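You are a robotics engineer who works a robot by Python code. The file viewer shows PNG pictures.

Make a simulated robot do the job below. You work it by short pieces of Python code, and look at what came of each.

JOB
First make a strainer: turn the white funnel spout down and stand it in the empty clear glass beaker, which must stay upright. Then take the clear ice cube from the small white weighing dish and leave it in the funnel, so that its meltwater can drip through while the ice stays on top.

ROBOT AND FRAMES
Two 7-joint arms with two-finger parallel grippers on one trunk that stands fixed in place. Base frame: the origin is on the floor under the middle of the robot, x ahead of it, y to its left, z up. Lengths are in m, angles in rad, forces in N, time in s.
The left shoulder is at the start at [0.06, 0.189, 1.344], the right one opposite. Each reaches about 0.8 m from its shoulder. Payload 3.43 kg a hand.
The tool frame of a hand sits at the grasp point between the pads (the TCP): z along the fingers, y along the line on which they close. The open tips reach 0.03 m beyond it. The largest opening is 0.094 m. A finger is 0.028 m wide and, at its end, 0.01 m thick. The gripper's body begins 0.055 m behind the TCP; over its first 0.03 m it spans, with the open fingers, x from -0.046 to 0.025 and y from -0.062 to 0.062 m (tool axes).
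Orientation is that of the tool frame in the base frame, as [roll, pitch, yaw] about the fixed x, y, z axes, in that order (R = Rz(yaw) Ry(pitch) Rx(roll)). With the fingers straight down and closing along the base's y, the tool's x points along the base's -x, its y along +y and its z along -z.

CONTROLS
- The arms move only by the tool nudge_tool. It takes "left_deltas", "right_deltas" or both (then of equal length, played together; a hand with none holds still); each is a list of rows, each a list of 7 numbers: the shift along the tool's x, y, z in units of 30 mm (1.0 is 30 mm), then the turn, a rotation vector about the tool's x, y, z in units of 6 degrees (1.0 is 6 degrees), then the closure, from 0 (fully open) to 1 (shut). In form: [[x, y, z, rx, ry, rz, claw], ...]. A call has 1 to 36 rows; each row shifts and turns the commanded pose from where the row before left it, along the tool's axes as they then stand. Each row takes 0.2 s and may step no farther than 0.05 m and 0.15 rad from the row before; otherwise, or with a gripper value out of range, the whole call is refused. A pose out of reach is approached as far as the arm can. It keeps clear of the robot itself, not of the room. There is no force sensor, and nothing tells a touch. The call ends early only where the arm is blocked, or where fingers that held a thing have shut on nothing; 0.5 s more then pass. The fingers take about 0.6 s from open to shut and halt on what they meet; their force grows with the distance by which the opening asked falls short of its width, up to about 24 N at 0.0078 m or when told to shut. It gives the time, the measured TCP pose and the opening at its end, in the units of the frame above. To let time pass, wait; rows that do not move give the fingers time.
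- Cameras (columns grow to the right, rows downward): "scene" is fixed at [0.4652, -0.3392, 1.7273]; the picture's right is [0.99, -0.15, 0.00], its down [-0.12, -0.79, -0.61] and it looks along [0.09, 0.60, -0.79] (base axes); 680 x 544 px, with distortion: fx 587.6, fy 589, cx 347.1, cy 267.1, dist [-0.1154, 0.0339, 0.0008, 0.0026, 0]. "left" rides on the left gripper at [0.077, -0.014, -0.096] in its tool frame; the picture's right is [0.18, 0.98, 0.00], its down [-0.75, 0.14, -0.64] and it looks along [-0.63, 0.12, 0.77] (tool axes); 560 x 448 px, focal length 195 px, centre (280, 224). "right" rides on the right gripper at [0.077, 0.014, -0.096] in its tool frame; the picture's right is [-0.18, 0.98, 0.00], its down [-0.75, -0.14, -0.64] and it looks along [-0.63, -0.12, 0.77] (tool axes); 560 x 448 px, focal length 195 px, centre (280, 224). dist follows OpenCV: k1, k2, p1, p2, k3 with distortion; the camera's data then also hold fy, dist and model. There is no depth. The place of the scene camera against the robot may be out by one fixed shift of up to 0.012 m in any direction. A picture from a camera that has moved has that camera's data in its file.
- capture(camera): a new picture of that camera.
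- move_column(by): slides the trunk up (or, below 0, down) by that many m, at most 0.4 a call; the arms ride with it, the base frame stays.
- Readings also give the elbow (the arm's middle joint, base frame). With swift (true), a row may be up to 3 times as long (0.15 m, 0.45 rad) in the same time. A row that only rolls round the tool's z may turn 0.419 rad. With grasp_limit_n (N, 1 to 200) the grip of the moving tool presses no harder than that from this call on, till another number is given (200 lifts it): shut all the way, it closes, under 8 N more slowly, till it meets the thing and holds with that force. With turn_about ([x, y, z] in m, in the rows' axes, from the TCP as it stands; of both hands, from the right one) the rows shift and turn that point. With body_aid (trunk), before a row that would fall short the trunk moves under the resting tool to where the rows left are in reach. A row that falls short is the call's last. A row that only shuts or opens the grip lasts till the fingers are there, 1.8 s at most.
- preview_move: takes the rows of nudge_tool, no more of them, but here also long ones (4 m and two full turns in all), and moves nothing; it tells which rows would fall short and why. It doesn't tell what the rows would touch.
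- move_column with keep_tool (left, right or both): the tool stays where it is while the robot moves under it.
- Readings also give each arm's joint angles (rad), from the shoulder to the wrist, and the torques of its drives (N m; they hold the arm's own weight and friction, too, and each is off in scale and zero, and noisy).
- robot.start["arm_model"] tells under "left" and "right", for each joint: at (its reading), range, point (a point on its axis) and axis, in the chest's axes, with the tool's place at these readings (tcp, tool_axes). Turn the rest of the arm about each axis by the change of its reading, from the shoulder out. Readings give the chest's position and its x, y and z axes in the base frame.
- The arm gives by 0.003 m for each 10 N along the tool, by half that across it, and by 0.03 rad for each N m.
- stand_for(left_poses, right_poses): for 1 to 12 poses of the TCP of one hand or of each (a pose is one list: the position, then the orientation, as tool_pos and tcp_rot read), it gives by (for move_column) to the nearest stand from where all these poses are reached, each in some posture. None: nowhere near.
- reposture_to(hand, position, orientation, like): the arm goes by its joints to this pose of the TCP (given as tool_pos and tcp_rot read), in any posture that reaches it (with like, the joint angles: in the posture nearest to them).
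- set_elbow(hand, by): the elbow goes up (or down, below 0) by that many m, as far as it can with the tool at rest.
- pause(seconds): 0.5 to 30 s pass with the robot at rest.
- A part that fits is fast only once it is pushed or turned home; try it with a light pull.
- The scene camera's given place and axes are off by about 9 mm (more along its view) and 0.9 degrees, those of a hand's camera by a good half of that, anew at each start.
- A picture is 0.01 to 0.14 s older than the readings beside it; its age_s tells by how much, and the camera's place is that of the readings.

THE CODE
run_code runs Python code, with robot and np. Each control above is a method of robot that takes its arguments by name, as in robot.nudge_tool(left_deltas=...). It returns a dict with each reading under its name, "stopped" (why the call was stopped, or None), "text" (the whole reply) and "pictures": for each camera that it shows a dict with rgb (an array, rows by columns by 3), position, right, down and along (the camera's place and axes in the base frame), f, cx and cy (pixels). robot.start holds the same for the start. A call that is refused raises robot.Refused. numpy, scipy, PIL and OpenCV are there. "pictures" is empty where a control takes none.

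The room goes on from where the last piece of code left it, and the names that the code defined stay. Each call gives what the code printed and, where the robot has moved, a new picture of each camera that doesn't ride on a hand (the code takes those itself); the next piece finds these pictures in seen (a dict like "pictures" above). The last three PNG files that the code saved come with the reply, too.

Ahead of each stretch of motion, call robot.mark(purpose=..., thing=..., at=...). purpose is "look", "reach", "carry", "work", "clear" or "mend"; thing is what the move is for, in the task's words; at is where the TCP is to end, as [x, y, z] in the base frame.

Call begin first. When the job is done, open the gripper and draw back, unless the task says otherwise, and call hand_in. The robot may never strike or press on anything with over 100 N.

Request:
begin()

```text
The code runs in /workdir/runs/start0.
t: 0.0
left_tool_pos: [0.3493, 0.2236, 1.249]
left_tcp_rot: [3.141, -0.002, -3.141]
left_width: 0.0942
left_joint angles: [0.117, 0.106, 0.173, 2.189, 0.0, 0.672, -0.115]
left_joint torques: [-0.04, -7.0, -6.85, -4.36, 0.13, -0.1, -0.02]
left_elbow: [0.1513, 0.2011, 1.6476]
right_tool_pos: [0.4017, -0.0992, 1.2619]
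right_tcp_rot: [-3.141, -0.003, -3.141]
right_width: 0.0939
right_joint angles: [-0.255, 0.223, 0.195, 1.911, 0.0, 0.812, 0.255]
right_joint torques: [-0.01, -8.18, -6.9, -3.88, 0.03, 0.1, 0.01]
right_elbow: [0.187, -0.1569, 1.6305]
trunk travel left (down, up): [-0.916, 0.074]
chest position: [0.0001, -0.0005, 1.3438]
chest axes: [[1.0, 0.0004, -0.0011], [-0.0004, 1.0, -0.0003], [0.0011, 0.0003, 1.0]]
at 0 s; pictures: scene
```

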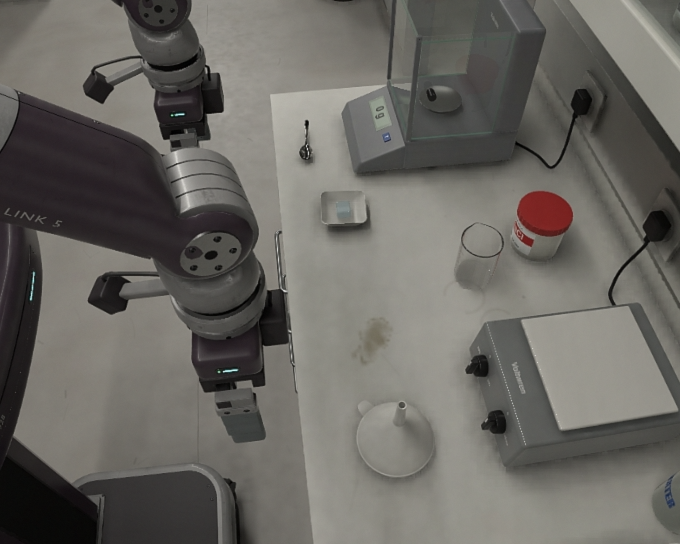

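```python
from PIL import Image
import cv2, json
print(robot.start.keys())
print(robot.start['arm_model'])
P={}
for c in ['scene','left','right']:
    r=robot.capture(camera=c)
    p=r['pictures'][c]; P[c]=p
    print({k:v for k,v in p.items() if k!='rgb'})
    Image.fromarray(p['rgb']).resize((p['rgb'].shape[1]*2,p['rgb'].shape[0]*2),Image.LANCZOS).save(c+'.png')
print(r['text'])
```

```text
dict_keys(['stopped', 'text', 't', 'left_tool_pos', 'left_tcp_rot', 'left_width', 'left_joint angles', 'left_joint torques', 'left_elbow', 'right_tool_pos', 'right_tcp_rot', 'right_width', 'right_joint angles', 'right_joint torques', 'right_elbow', 'trunk travel left (down, up)', 'chest position', 'chest axes', 'pictures', 'arm_model'])
{'left': {'at': [0.11606, 0.10716, 0.17279, 2.18917, -0.00017, 0.6723, -0.11554], 'range': [[-2.25147, 2.25147], [-0.31416, 2.70526], [-0.45379, 1.65806], [0.03491, 2.56563], [-2.86234, 2.86234], [-2.00713, 0.95993], [-3.00197, 3.00197]], 'point': [[0.0586, 0.1884, -0.0995], [0.0585, 0.1884, 0.0005], [0.0752, 0.1903, 0.1584], [0.1517, 0.1992, 0.3015], [0.2322, 0.2086, 0.2555], [0.3462, 0.2219, 0.1117], [0.3463, 0.222, 0.0417]], 'axis': [[-0.0011, -0.0003, 1.0], [-0.1158, 0.9933, 0.0002], [-0.1158, 0.9933, 0.0002], [-0.1158, 0.9933, 0.0002], [-0.6195, -0.0724, 0.7817], [-0.1158, 0.9933, 0.0002], [-0.0011, -0.0004, 1.0]], 'slides': [False, False, False, False, False, False, False], 'tcp': [0.3464, 0.222, -0.0933], 'tool_axes': [[-1.0, -0.0004, -0.0011], [-0.0004, 1.0, 0.0004], [0.0011, 0.0004, -1.0]]}, 'right': {'at': [-0.25499, 0.22375, 0.1953, 1.91044, -0.00017, 0.8121, 0.25482], 'range': [[-2.25147, 2.25147], [-0.31416, 2.70526], [-0.45379, 1.65806], [0.03491, 2.56563], [-2.86234, 2.86234], [-2.00713, 0.95993], [-3.00197, 3.00197]], 'point': [[0.0586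, -0.1892, -0.0996], [0.0585, -0.1893, 0.0004], [0.0924, -0.1804, 0.1553], [0.1854, -0.1562, 0.2863], [0.2693, -0.1343, 0.252], [0.3986, -0.1006, 0.1256], [0.3987, -0.1006, 0.0556]], 'axis': [[0.0011, 0.0003, -1.0], [-0.2523, 0.9677, 0.0], [-0.2523, 0.9677, 0.0], [-0.2523, 0.9677, 0.0], [0.7031, 0.1833, -0.6871], [-0.2523, 0.9676, -0.0001], [0.0012, 0.0003, -1.0]], 'slides': [False, False, False, False, False, False, False], 'tcp': [0.3989, -0.1005, -0.0794], 'tool_axes': [[-1.0, -0.0003, -0.0012], [-0.0003, 1.0, 0.0003], [0.0012, 0.0003, -1.0]]}}
{'position': array([ 0.4652, -0.3392,  1.7273]), 'right': array([ 0.9892, -0.1468,  0.    ]), 'down': array([-0.1165, -0.7854, -0.6079]), 'along': array([ 0.0892,  0.6014, -0.794 ]), 'f': 587.6, 'cx': 347.1, 'cy': 267.1, 'fy': 589.0, 'dist': array([-0.1154,  0.0339,  0.0008,  0.0026,  0.    ]), 'model': 'radial', 'age_s': 0.026}
{'position': array([0.274 , 0.2077, 1.3437]), 'right': array([-0.1847,  0.9828,  0.0012]), 'down': array([0.7539, 0.1409, 0.6417]), 'along': array([ 0.6305,  0.1194, -0.767 ]), 'f': 195.2, 'cx': 280.0, 'cy': 224.0, 'age_s': 0.03}
{'position': array([ 0.3249, -0.0853,  1.3586]), 'right': array([ 0.1834,  0.983 , -0.001 ]), 'down': array([ 0.7547, -0.1402,  0.641 ]), 'along': array([ 0.63  , -0.1184, -0.7675]), 'f': 195.2, 'cx': 280.0, 'cy': 224.0, 'age_s': 0.048}
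taken
at 0 s; pictures: scene.png, left.png, right.png
```

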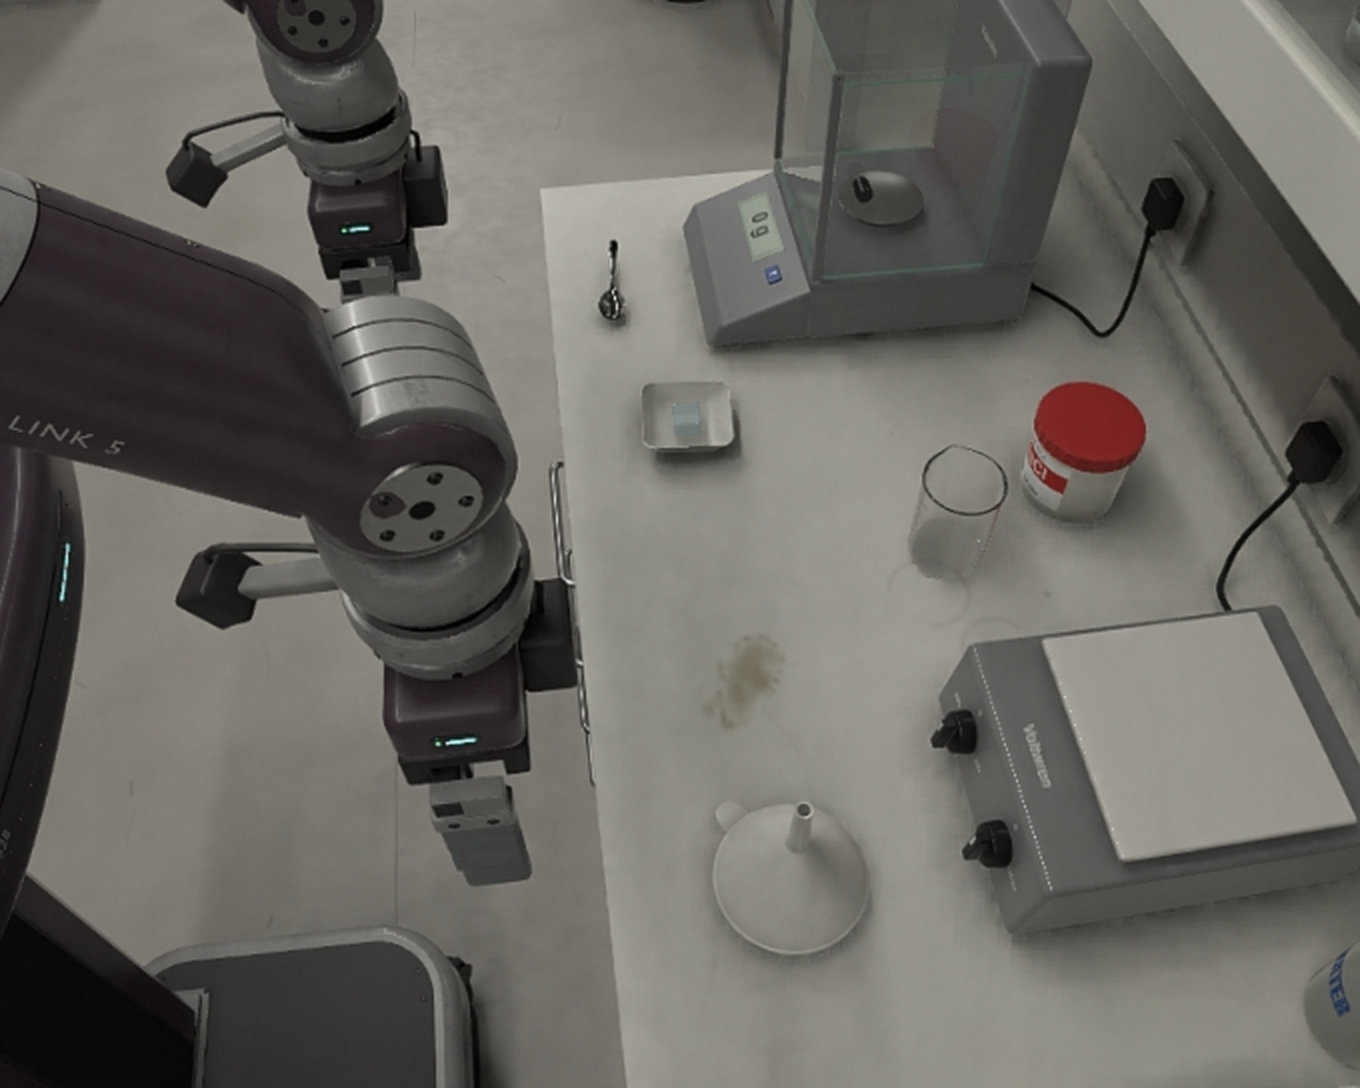

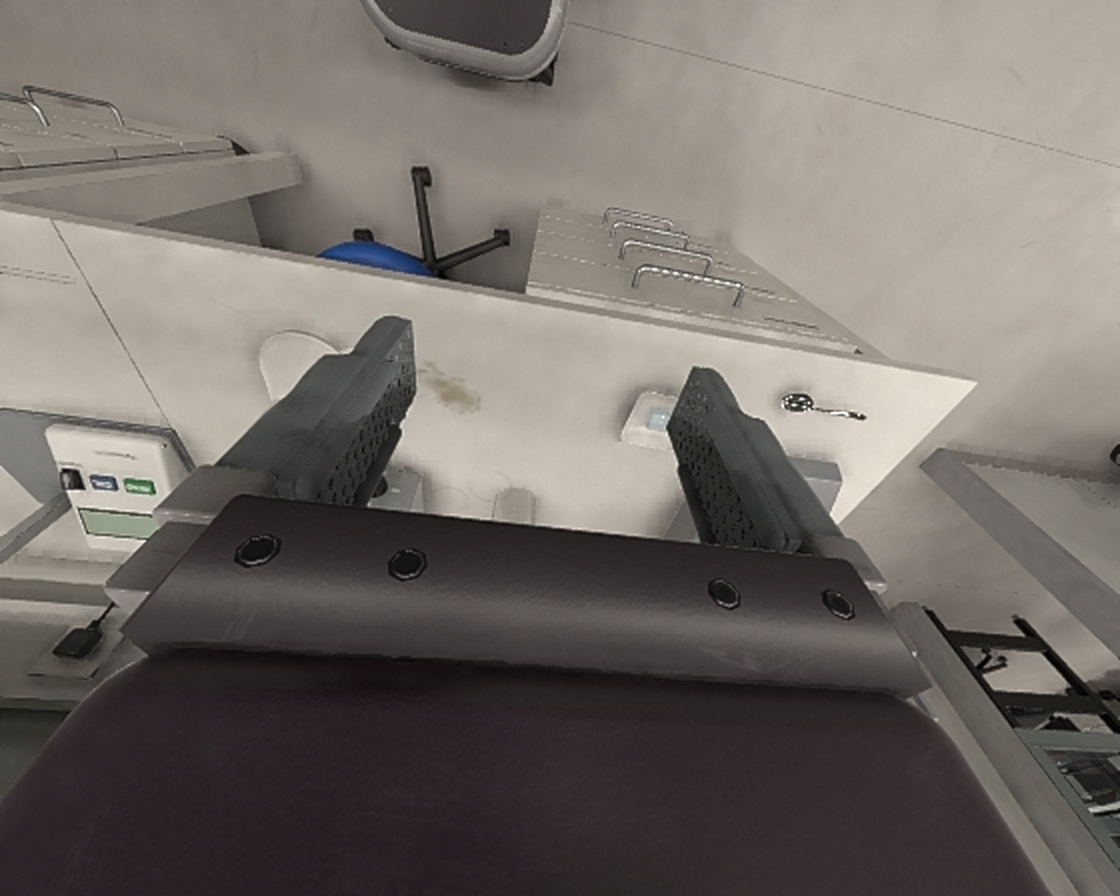

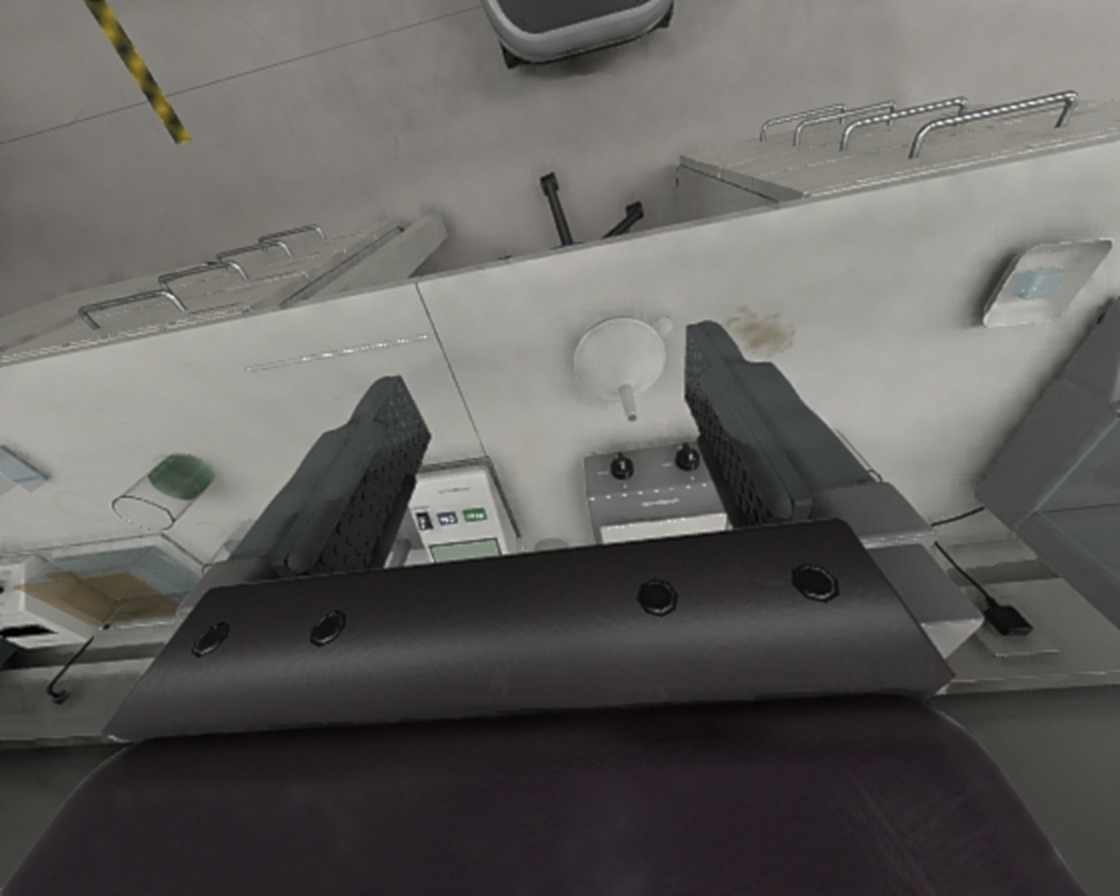

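```python
from scipy.spatial.transform import Rotation as Rot
def K(p): return np.array([[p['f'],0,p['cx']],[0,p.get('fy',p['f']),p['cy']],[0,0,1.]])
def Rc(p): return np.array([p['right'],p['down'],p['along']])
def ray(p,u,v):
    d=p.get('dist',np.zeros(5))
    xy=cv2.undistortPoints(np.array([[[u,v]]],float),K(p),np.array(d,float))[0,0]
    r=Rc(p).T@np.array([xy[0],xy[1],1.]); return np.array(p['position']),r/np.linalg.norm(r)
def proj(p,X):
    X=np.atleast_2d(np.array(X,float)); Xc=(X-p['position'])@Rc(p).T
    return cv2.projectPoints(Xc,np.zeros(3),np.zeros(3),K(p),np.array(p.get('dist',np.zeros(5)),float))[0][:,0]
def onz(p,u,v,z):
    o,r=ray(p,u,v); return o+r*(z-o[2])/r[2]
def tri(obs):
    A=np.zeros((3,3));b=np.zeros(3);rs=[]
    for p,u,v in obs:
        o,r=ray(p,u,v);M=np.eye(3)-np.outer(r,r);A+=M;b+=M@o;rs.append((o,M))
    X=np.linalg.solve(A,b);return X,[round(float(np.linalg.norm(M@(X-o))),4) for o,M in rs]
def crop(p,u0,v0,u1,v1,s,name=None,marks=None,gain=True):
    im=p['rgb'][v0:v1,u0:u1].astype(float)
    if gain:
        lo,hi=np.percentile(im,0.5),np.percentile(im,99.8); im=np.clip((im-lo)/(hi-lo),0,1)*255
    im=cv2.resize(im.astype(np.uint8),None,fx=s,fy=s,interpolation=cv2.INTER_CUBIC)
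    step=10 if (u1-u0)<=160 else 20
    for u in range((u0//step+1)*step,u1,step):
        x=int((u-u0+.5)*s); cv2.line(im,(x,0),(x,8),(255,255,0),1); cv2.putText(im,str(u),(x-12,20),0,0.38,(255,255,0),1)
    for v in range((v0//step+1)*step,v1,step):
        y=int((v-v0+.5)*s); cv2.line(im,(0,y),(8,y),(255,255,0),1); cv2.putText(im,str(v),(10,y+4),0,0.38,(255,255,0),1)
    if marks is not None:
        for (u,v) in marks:
            cv2.circle(im,(int((u-u0+.5)*s),int((v-v0+.5)*s)),1,(255,0,0),-1)
    if name: Image.fromarray(im).save(name)
    return im
crop(P['scene'],340,380,450,490,9,'a.png')
crop(P['right'],270,140,360,230,10,'b.png')
crop(P['scene'],430,200,540,310,9,'c.png')
```

```text
at 0 s; pictures: a.png, b.png, c.png
```

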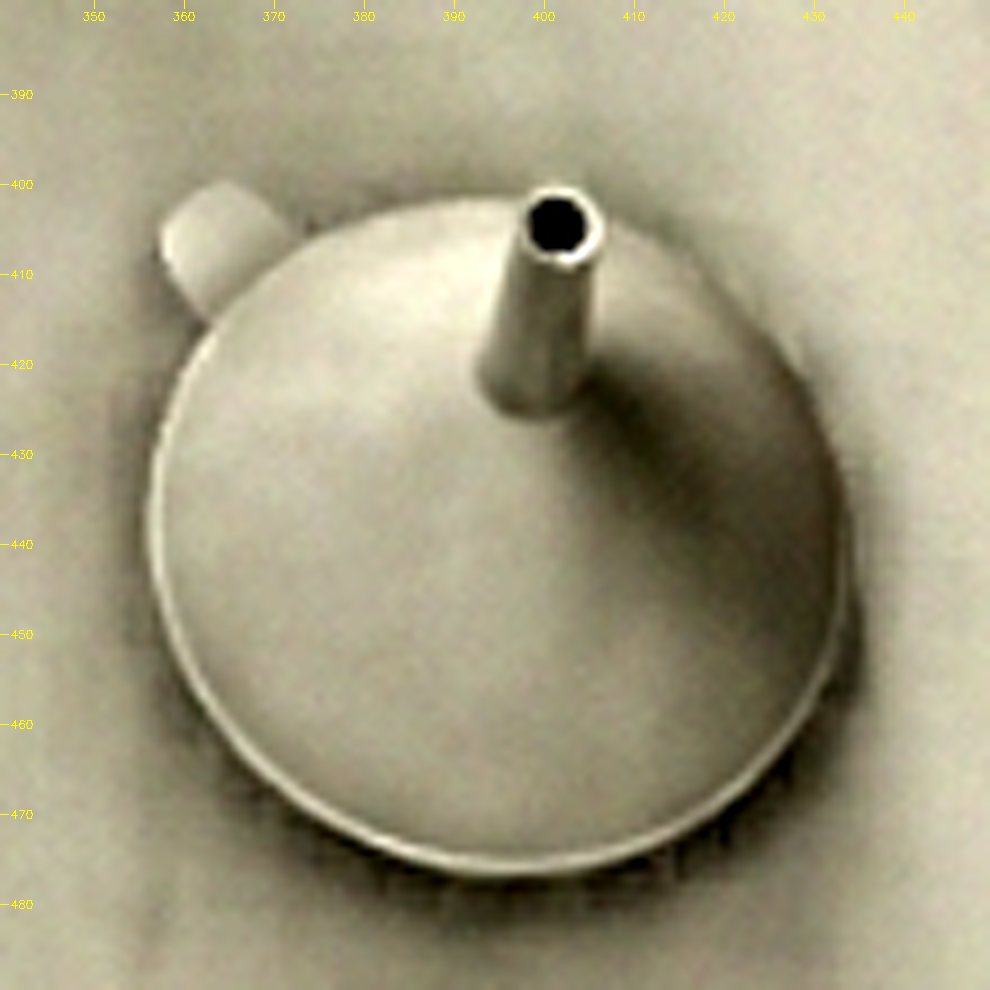

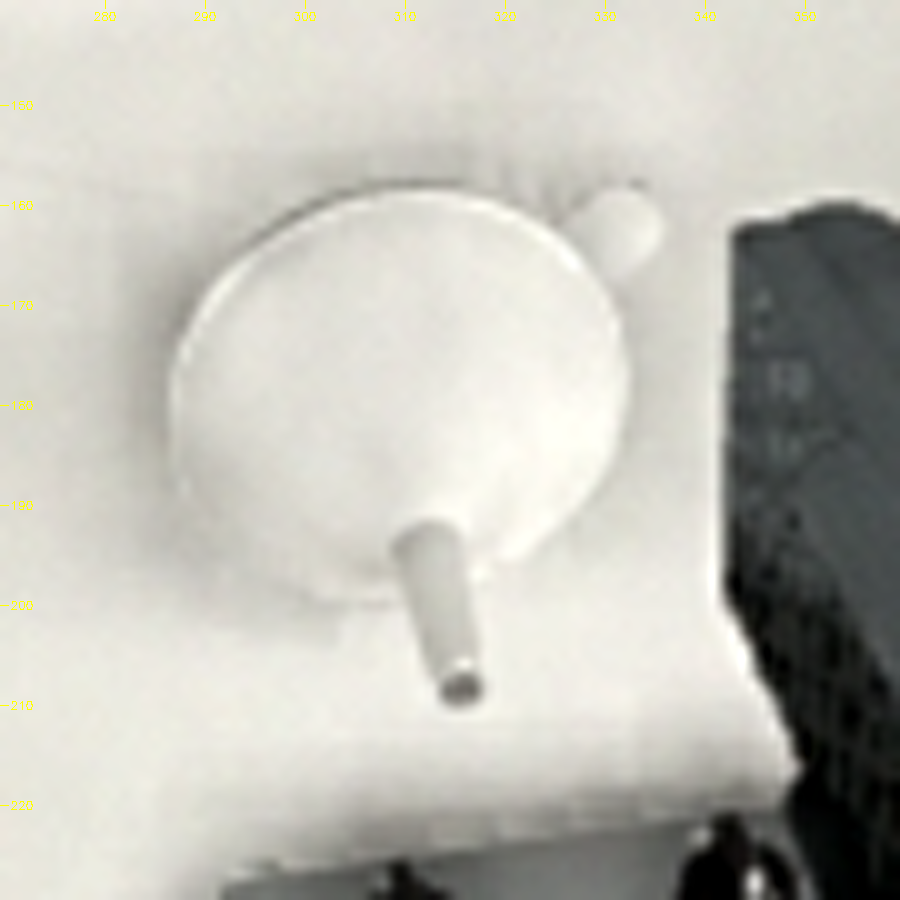

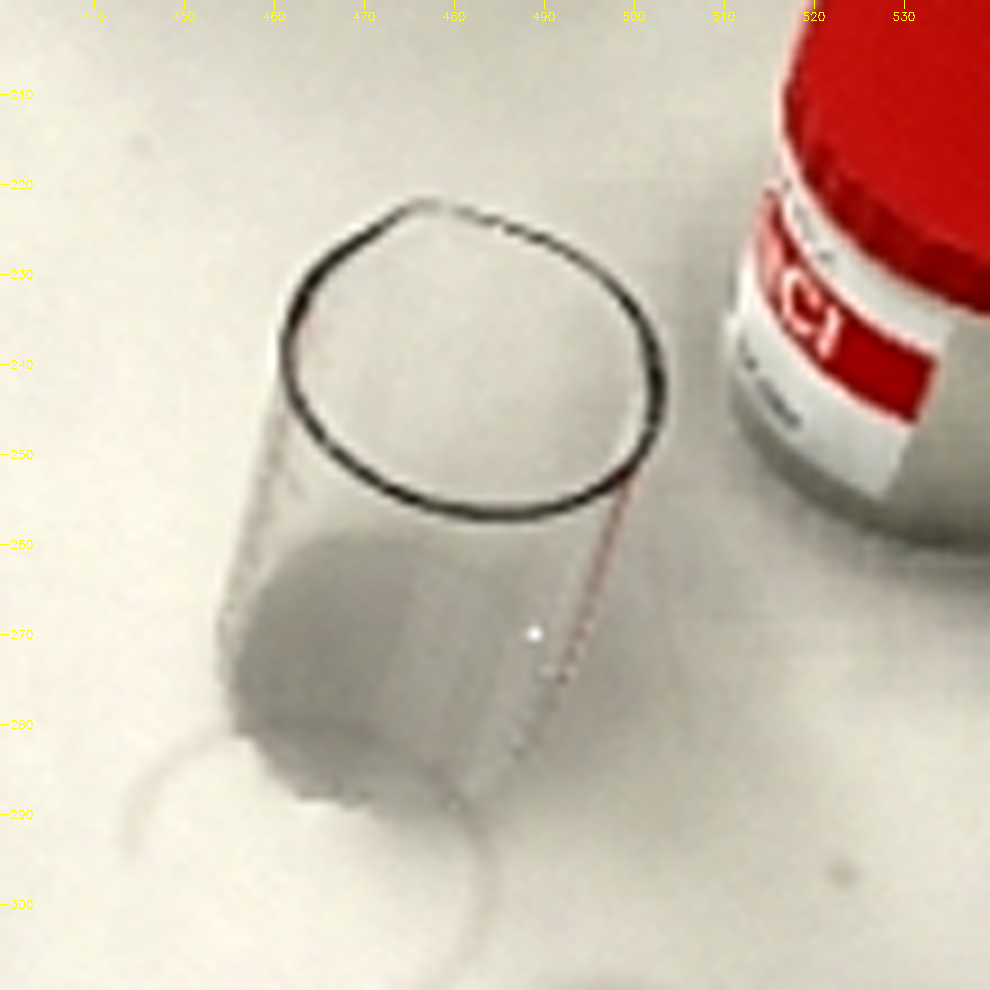

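```python
S,L,R=P['scene'],P['left'],P['right']
print('spout tip',tri([(S,401.4,404.5),(R,315.5,208.2)]))
print('tab',tri([(S,363.5,406),(R,331.5,162)]))
print('spout base',tri([(S,398.6,420.5),(R,312,194.5)]))
print('rim ctr',tri([(S,395,439),(R,309.5,179)]))
print('stain',tri([(S,375,336),(R,381,166.5),(L,228,196)]))
print('ice',tri([(S,343,209),(R,519,142),(L,330,209)]))
print('spoon',tri([(S,305.5,152),(L,398,201)]))
print('corner',tri([(S,270.5,94.5),(L,488,190)]))
crop(P['scene'],305,175,385,245,12,'a.png')
crop(P['right'],480,105,560,175,12,'b.png')
crop(P['left'],220,175,350,270,8,'c.png')
```

```text
spout tip (array([ 0.57427911, -0.04835721,  1.02976046]), [0.01, 0.01])
tab (array([0.53705009, 0.01034482, 0.90598447]), [0.0111, 0.0111])
spout base (array([ 0.57352435, -0.04862084,  0.97799001]), [0.0108, 0.0108])
rim ctr (array([ 0.57350766, -0.04585791,  0.90388686]), [0.011, 0.011])
stain (array([0.57268115, 0.12782566, 0.90141192]), [0.0139, 0.0085, 0.0056])
ice (array([0.56136498, 0.40868133, 0.90905922]), [0.0107, 0.004, 0.0095])
spoon (array([0.51170267, 0.59222249, 0.89433119]), [0.0107, 0.0107])
corner (array([0.45345655, 0.88575329, 0.83523712]), [0.01, 0.01])
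at 0 s; pictures: a.png, b.png, c.png
```

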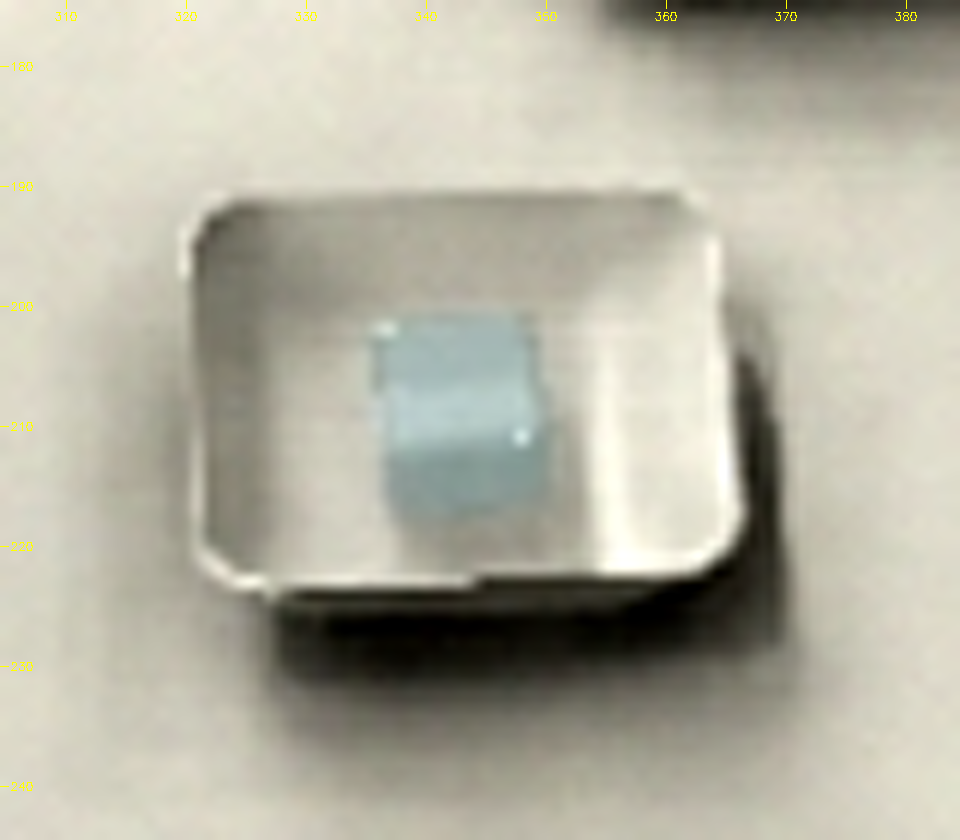

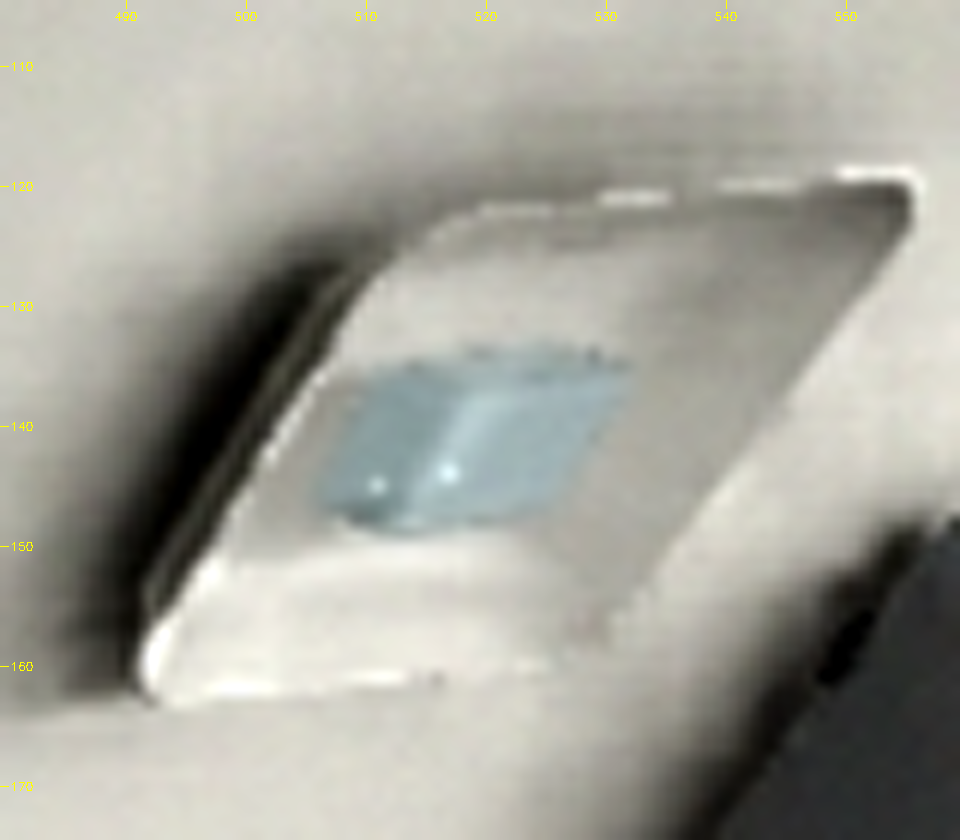

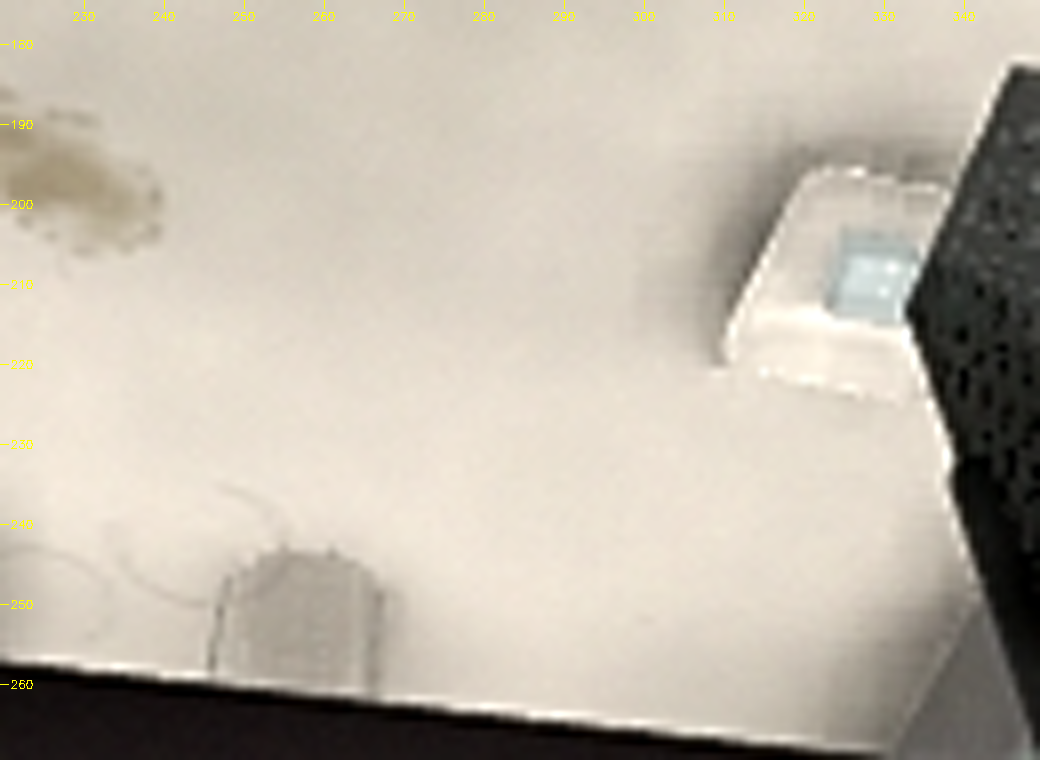

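```python
def avg(c,n=6):
    ps=[robot.capture(camera=c)['pictures'][c] for _ in range(n)]
    p=dict(ps[0]); p['rgb']=np.mean([q['rgb'].astype(float) for q in ps],0).round().astype(np.uint8); return p
S,L,R=avg('scene'),avg('left'),avg('right')
def pose(r,h): return np.array(r[h+'_tool_pos']),Rot.from_euler('xyz',r[h+'_tcp_rot']).as_matrix()
st=robot.start
def tips(r,h):
    t,Rm=pose(r,h);w=r[h+'_width']/2
    return np.array([t+Rm@np.array([x,s*y,0.03]) for s in(-1,1) for x in(-.014,.014) for y in (w,w+.01)])
crop(S,190,350,290,450,9,'a.png',proj(S,tips(st,'right')))
crop(R,170,140,410,290,5,'b.png',proj(R,tips(st,'right')))
crop(L,150,140,390,290,5,'c.png',proj(L,tips(st,'left')))
for h,p in (('left',L),('right',R)):
    t,Rm=pose(st,h); print(Rm.T@(p['position']-t), (Rc(p)@Rm).round(4))
print(proj(R,tips(st,'right')),proj(L,tips(st,'left')),proj(S,tips(st,'right')))
```

```text
[ 0.07549866 -0.01579933 -0.09455857] [[ 1.841e-01  9.829e-01 -2.000e-04]
 [-7.527e-01  1.408e-01 -6.431e-01]
 [-6.321e-01  1.186e-01  7.658e-01]]
[ 0.0770815   0.01388834 -0.09647744] [[-1.840e-01  9.829e-01 -1.000e-04]
 [-7.527e-01 -1.410e-01 -6.432e-01]
 [-6.322e-01 -1.183e-01  7.657e-01]]
[[227.99831632 218.91378679]
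 [216.59169739 220.64163525]
 [214.61500327 189.70375759]
 [201.9259305  191.88058131]
 [343.8546838  201.36413008]
 [357.20868628 199.34129643]
 [344.79433279 167.37135724]
 [359.9527411  164.77091642]] [[217.75250956 201.41953604]
 [204.20426682 199.36815365]
 [217.02184687 166.84583311]
 [201.61331285 164.1968972 ]
 [335.48580416 219.24590748]
 [347.02254435 220.99272189]
 [349.51605658 189.62338412]
 [362.36521526 191.83232871]] [[258.47788096 445.86458816]
 [259.24882759 456.92592583]
 [226.47371619 449.96916938]
 [226.90231279 461.09635352]
 [252.30976721 352.21130285]
 [251.75314676 343.2417059 ]
 [223.28713312 355.76014896]
 [223.02409239 346.73731819]]
at 0 s; pictures: a.png, b.png, c.png
```

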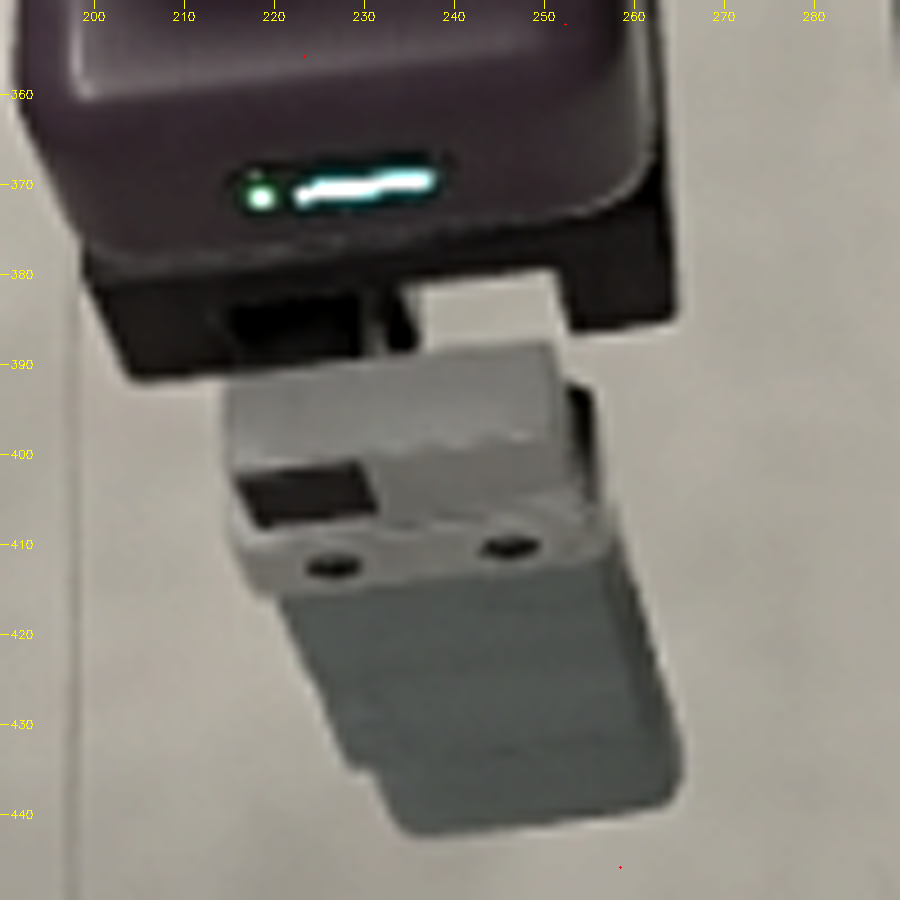

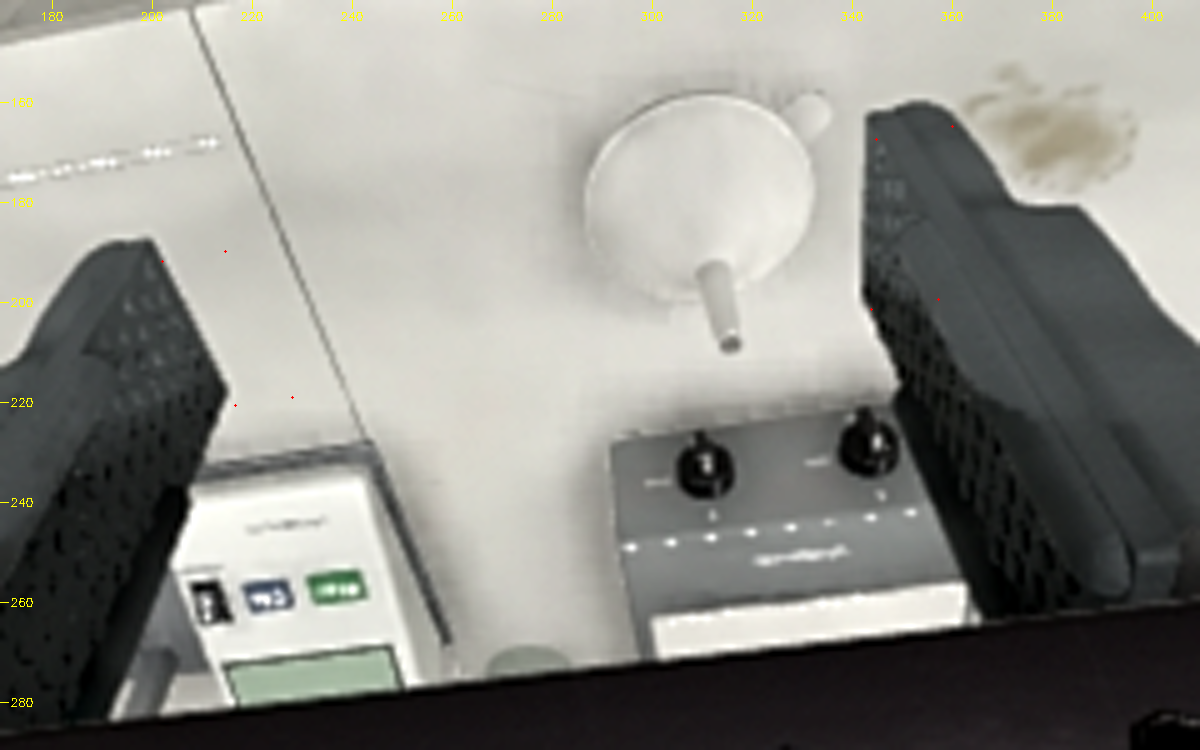

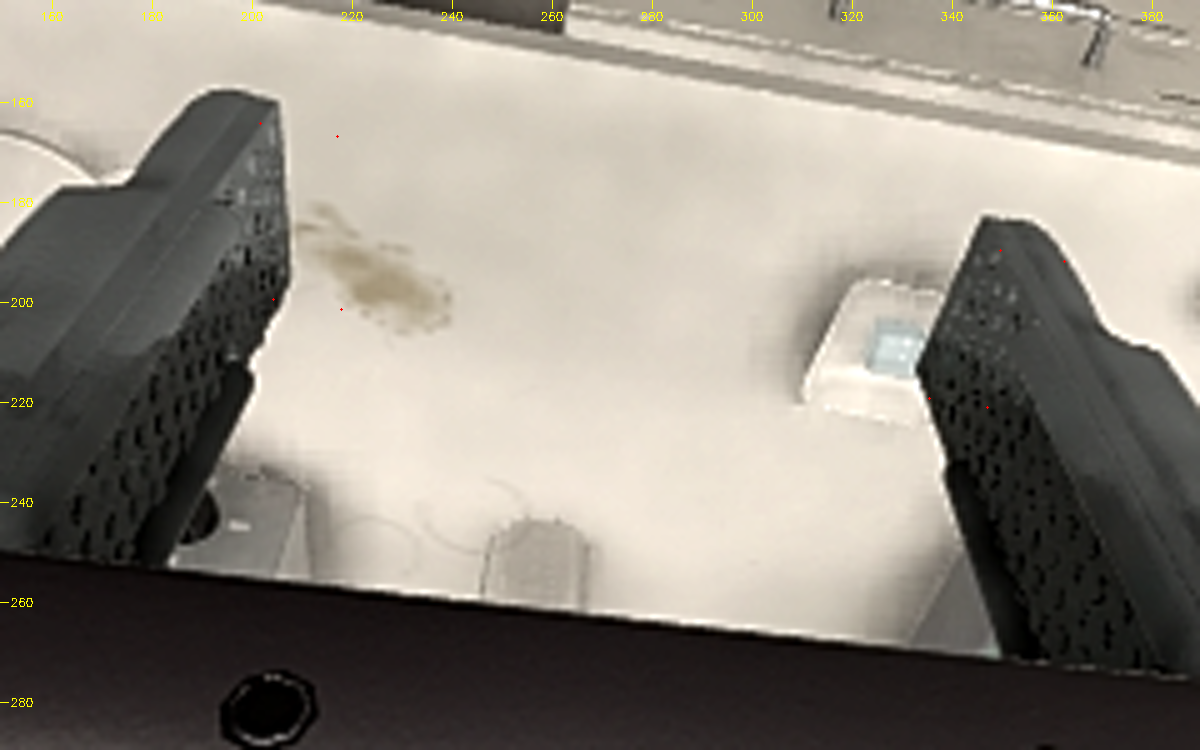

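```python
crop(S,460,290,620,480,6,'a.png')
crop(R,280,205,380,285,10,'b.png')
a=crop(S,340,305,400,375,7);b=crop(R,350,135,410,205,7);c=crop(L,195,160,255,230,7)
Image.fromarray(np.hstack([a,b,c])).save('c.png')
```

```text
at 0 s; pictures: a.png, b.png, c.png
```

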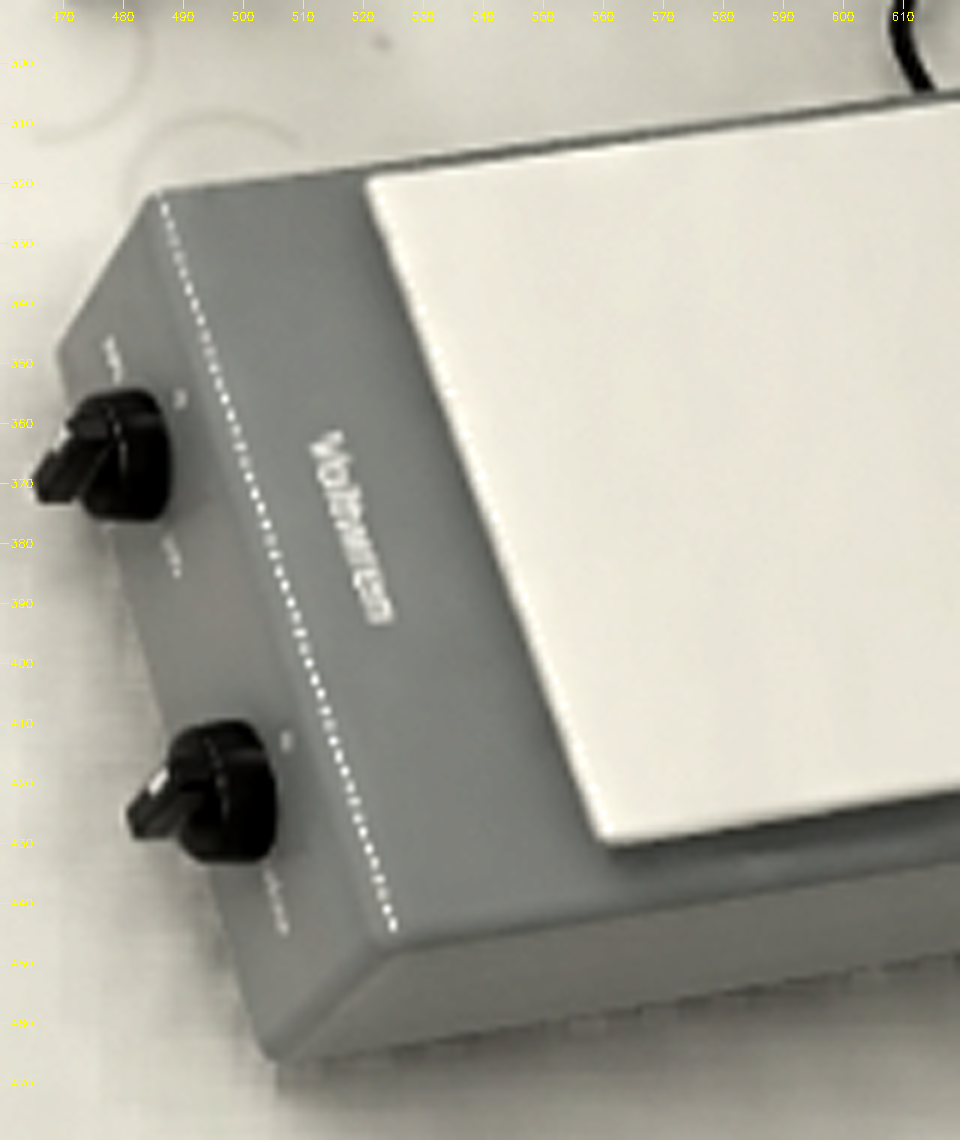

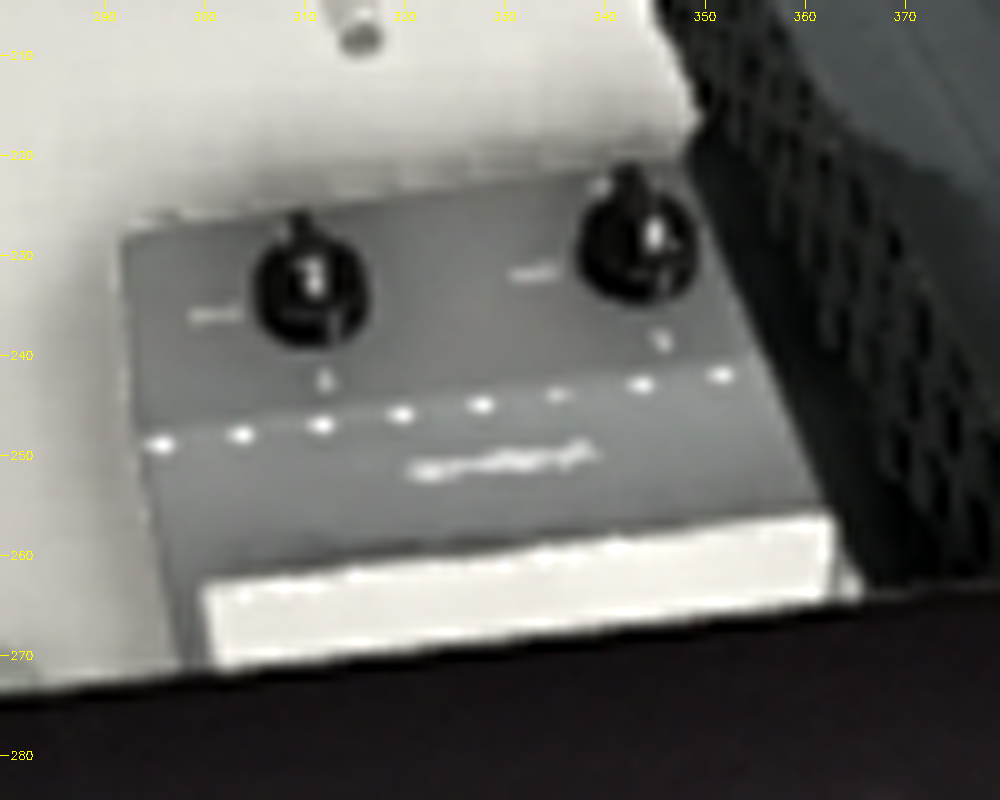

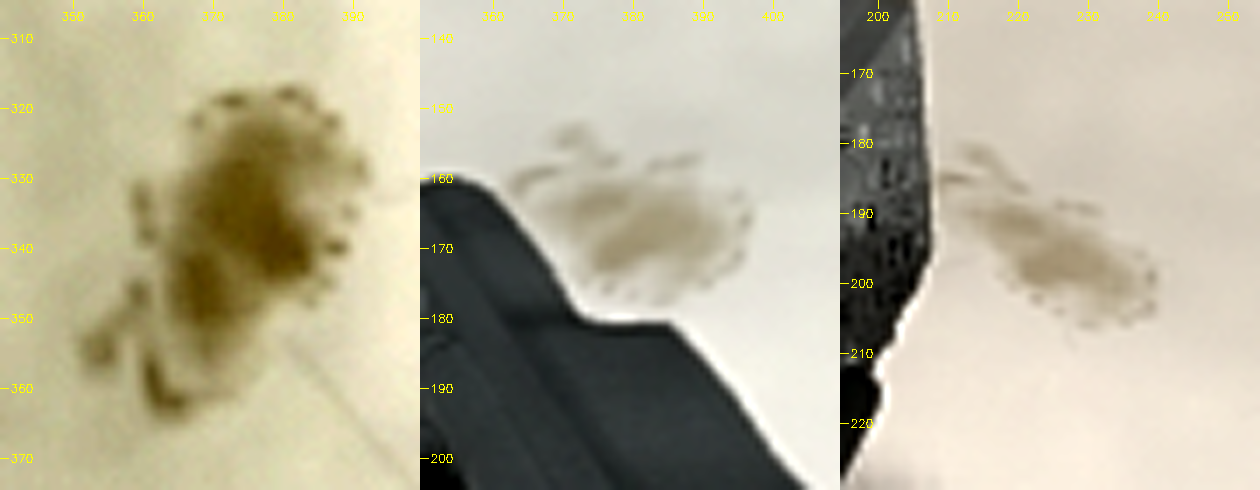

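```python
def tiles(p,pts,h=14,s=10,gain=True):
    return np.hstack([crop(p,int(u)-h,int(v)-h,int(u)+h,int(v)+h,s,gain=gain) for u,v in pts])
Image.fromarray(np.vstack([tiles(R,[(105,319),(163,314),(329,298),(407,291)]),tiles(L,[(128,275),(203,282),(362,297),(419,302)])])).save('a.png')
Image.fromarray(np.vstack([tiles(R,[(199,188),(214,218),(343,163),(342,199)]),tiles(L,[(205,160),(207,194),(347,183),(333,213)])])).save('b.png')
Image.fromarray(np.vstack([tiles(S,[(271,94),(306,123),(305,152),(356,172)]),tiles(L,[(488,190),(431,208),(398,201),(420,232)])])).save('c.png')
```

```text
at 0 s; pictures: a.png, b.png, c.png
```

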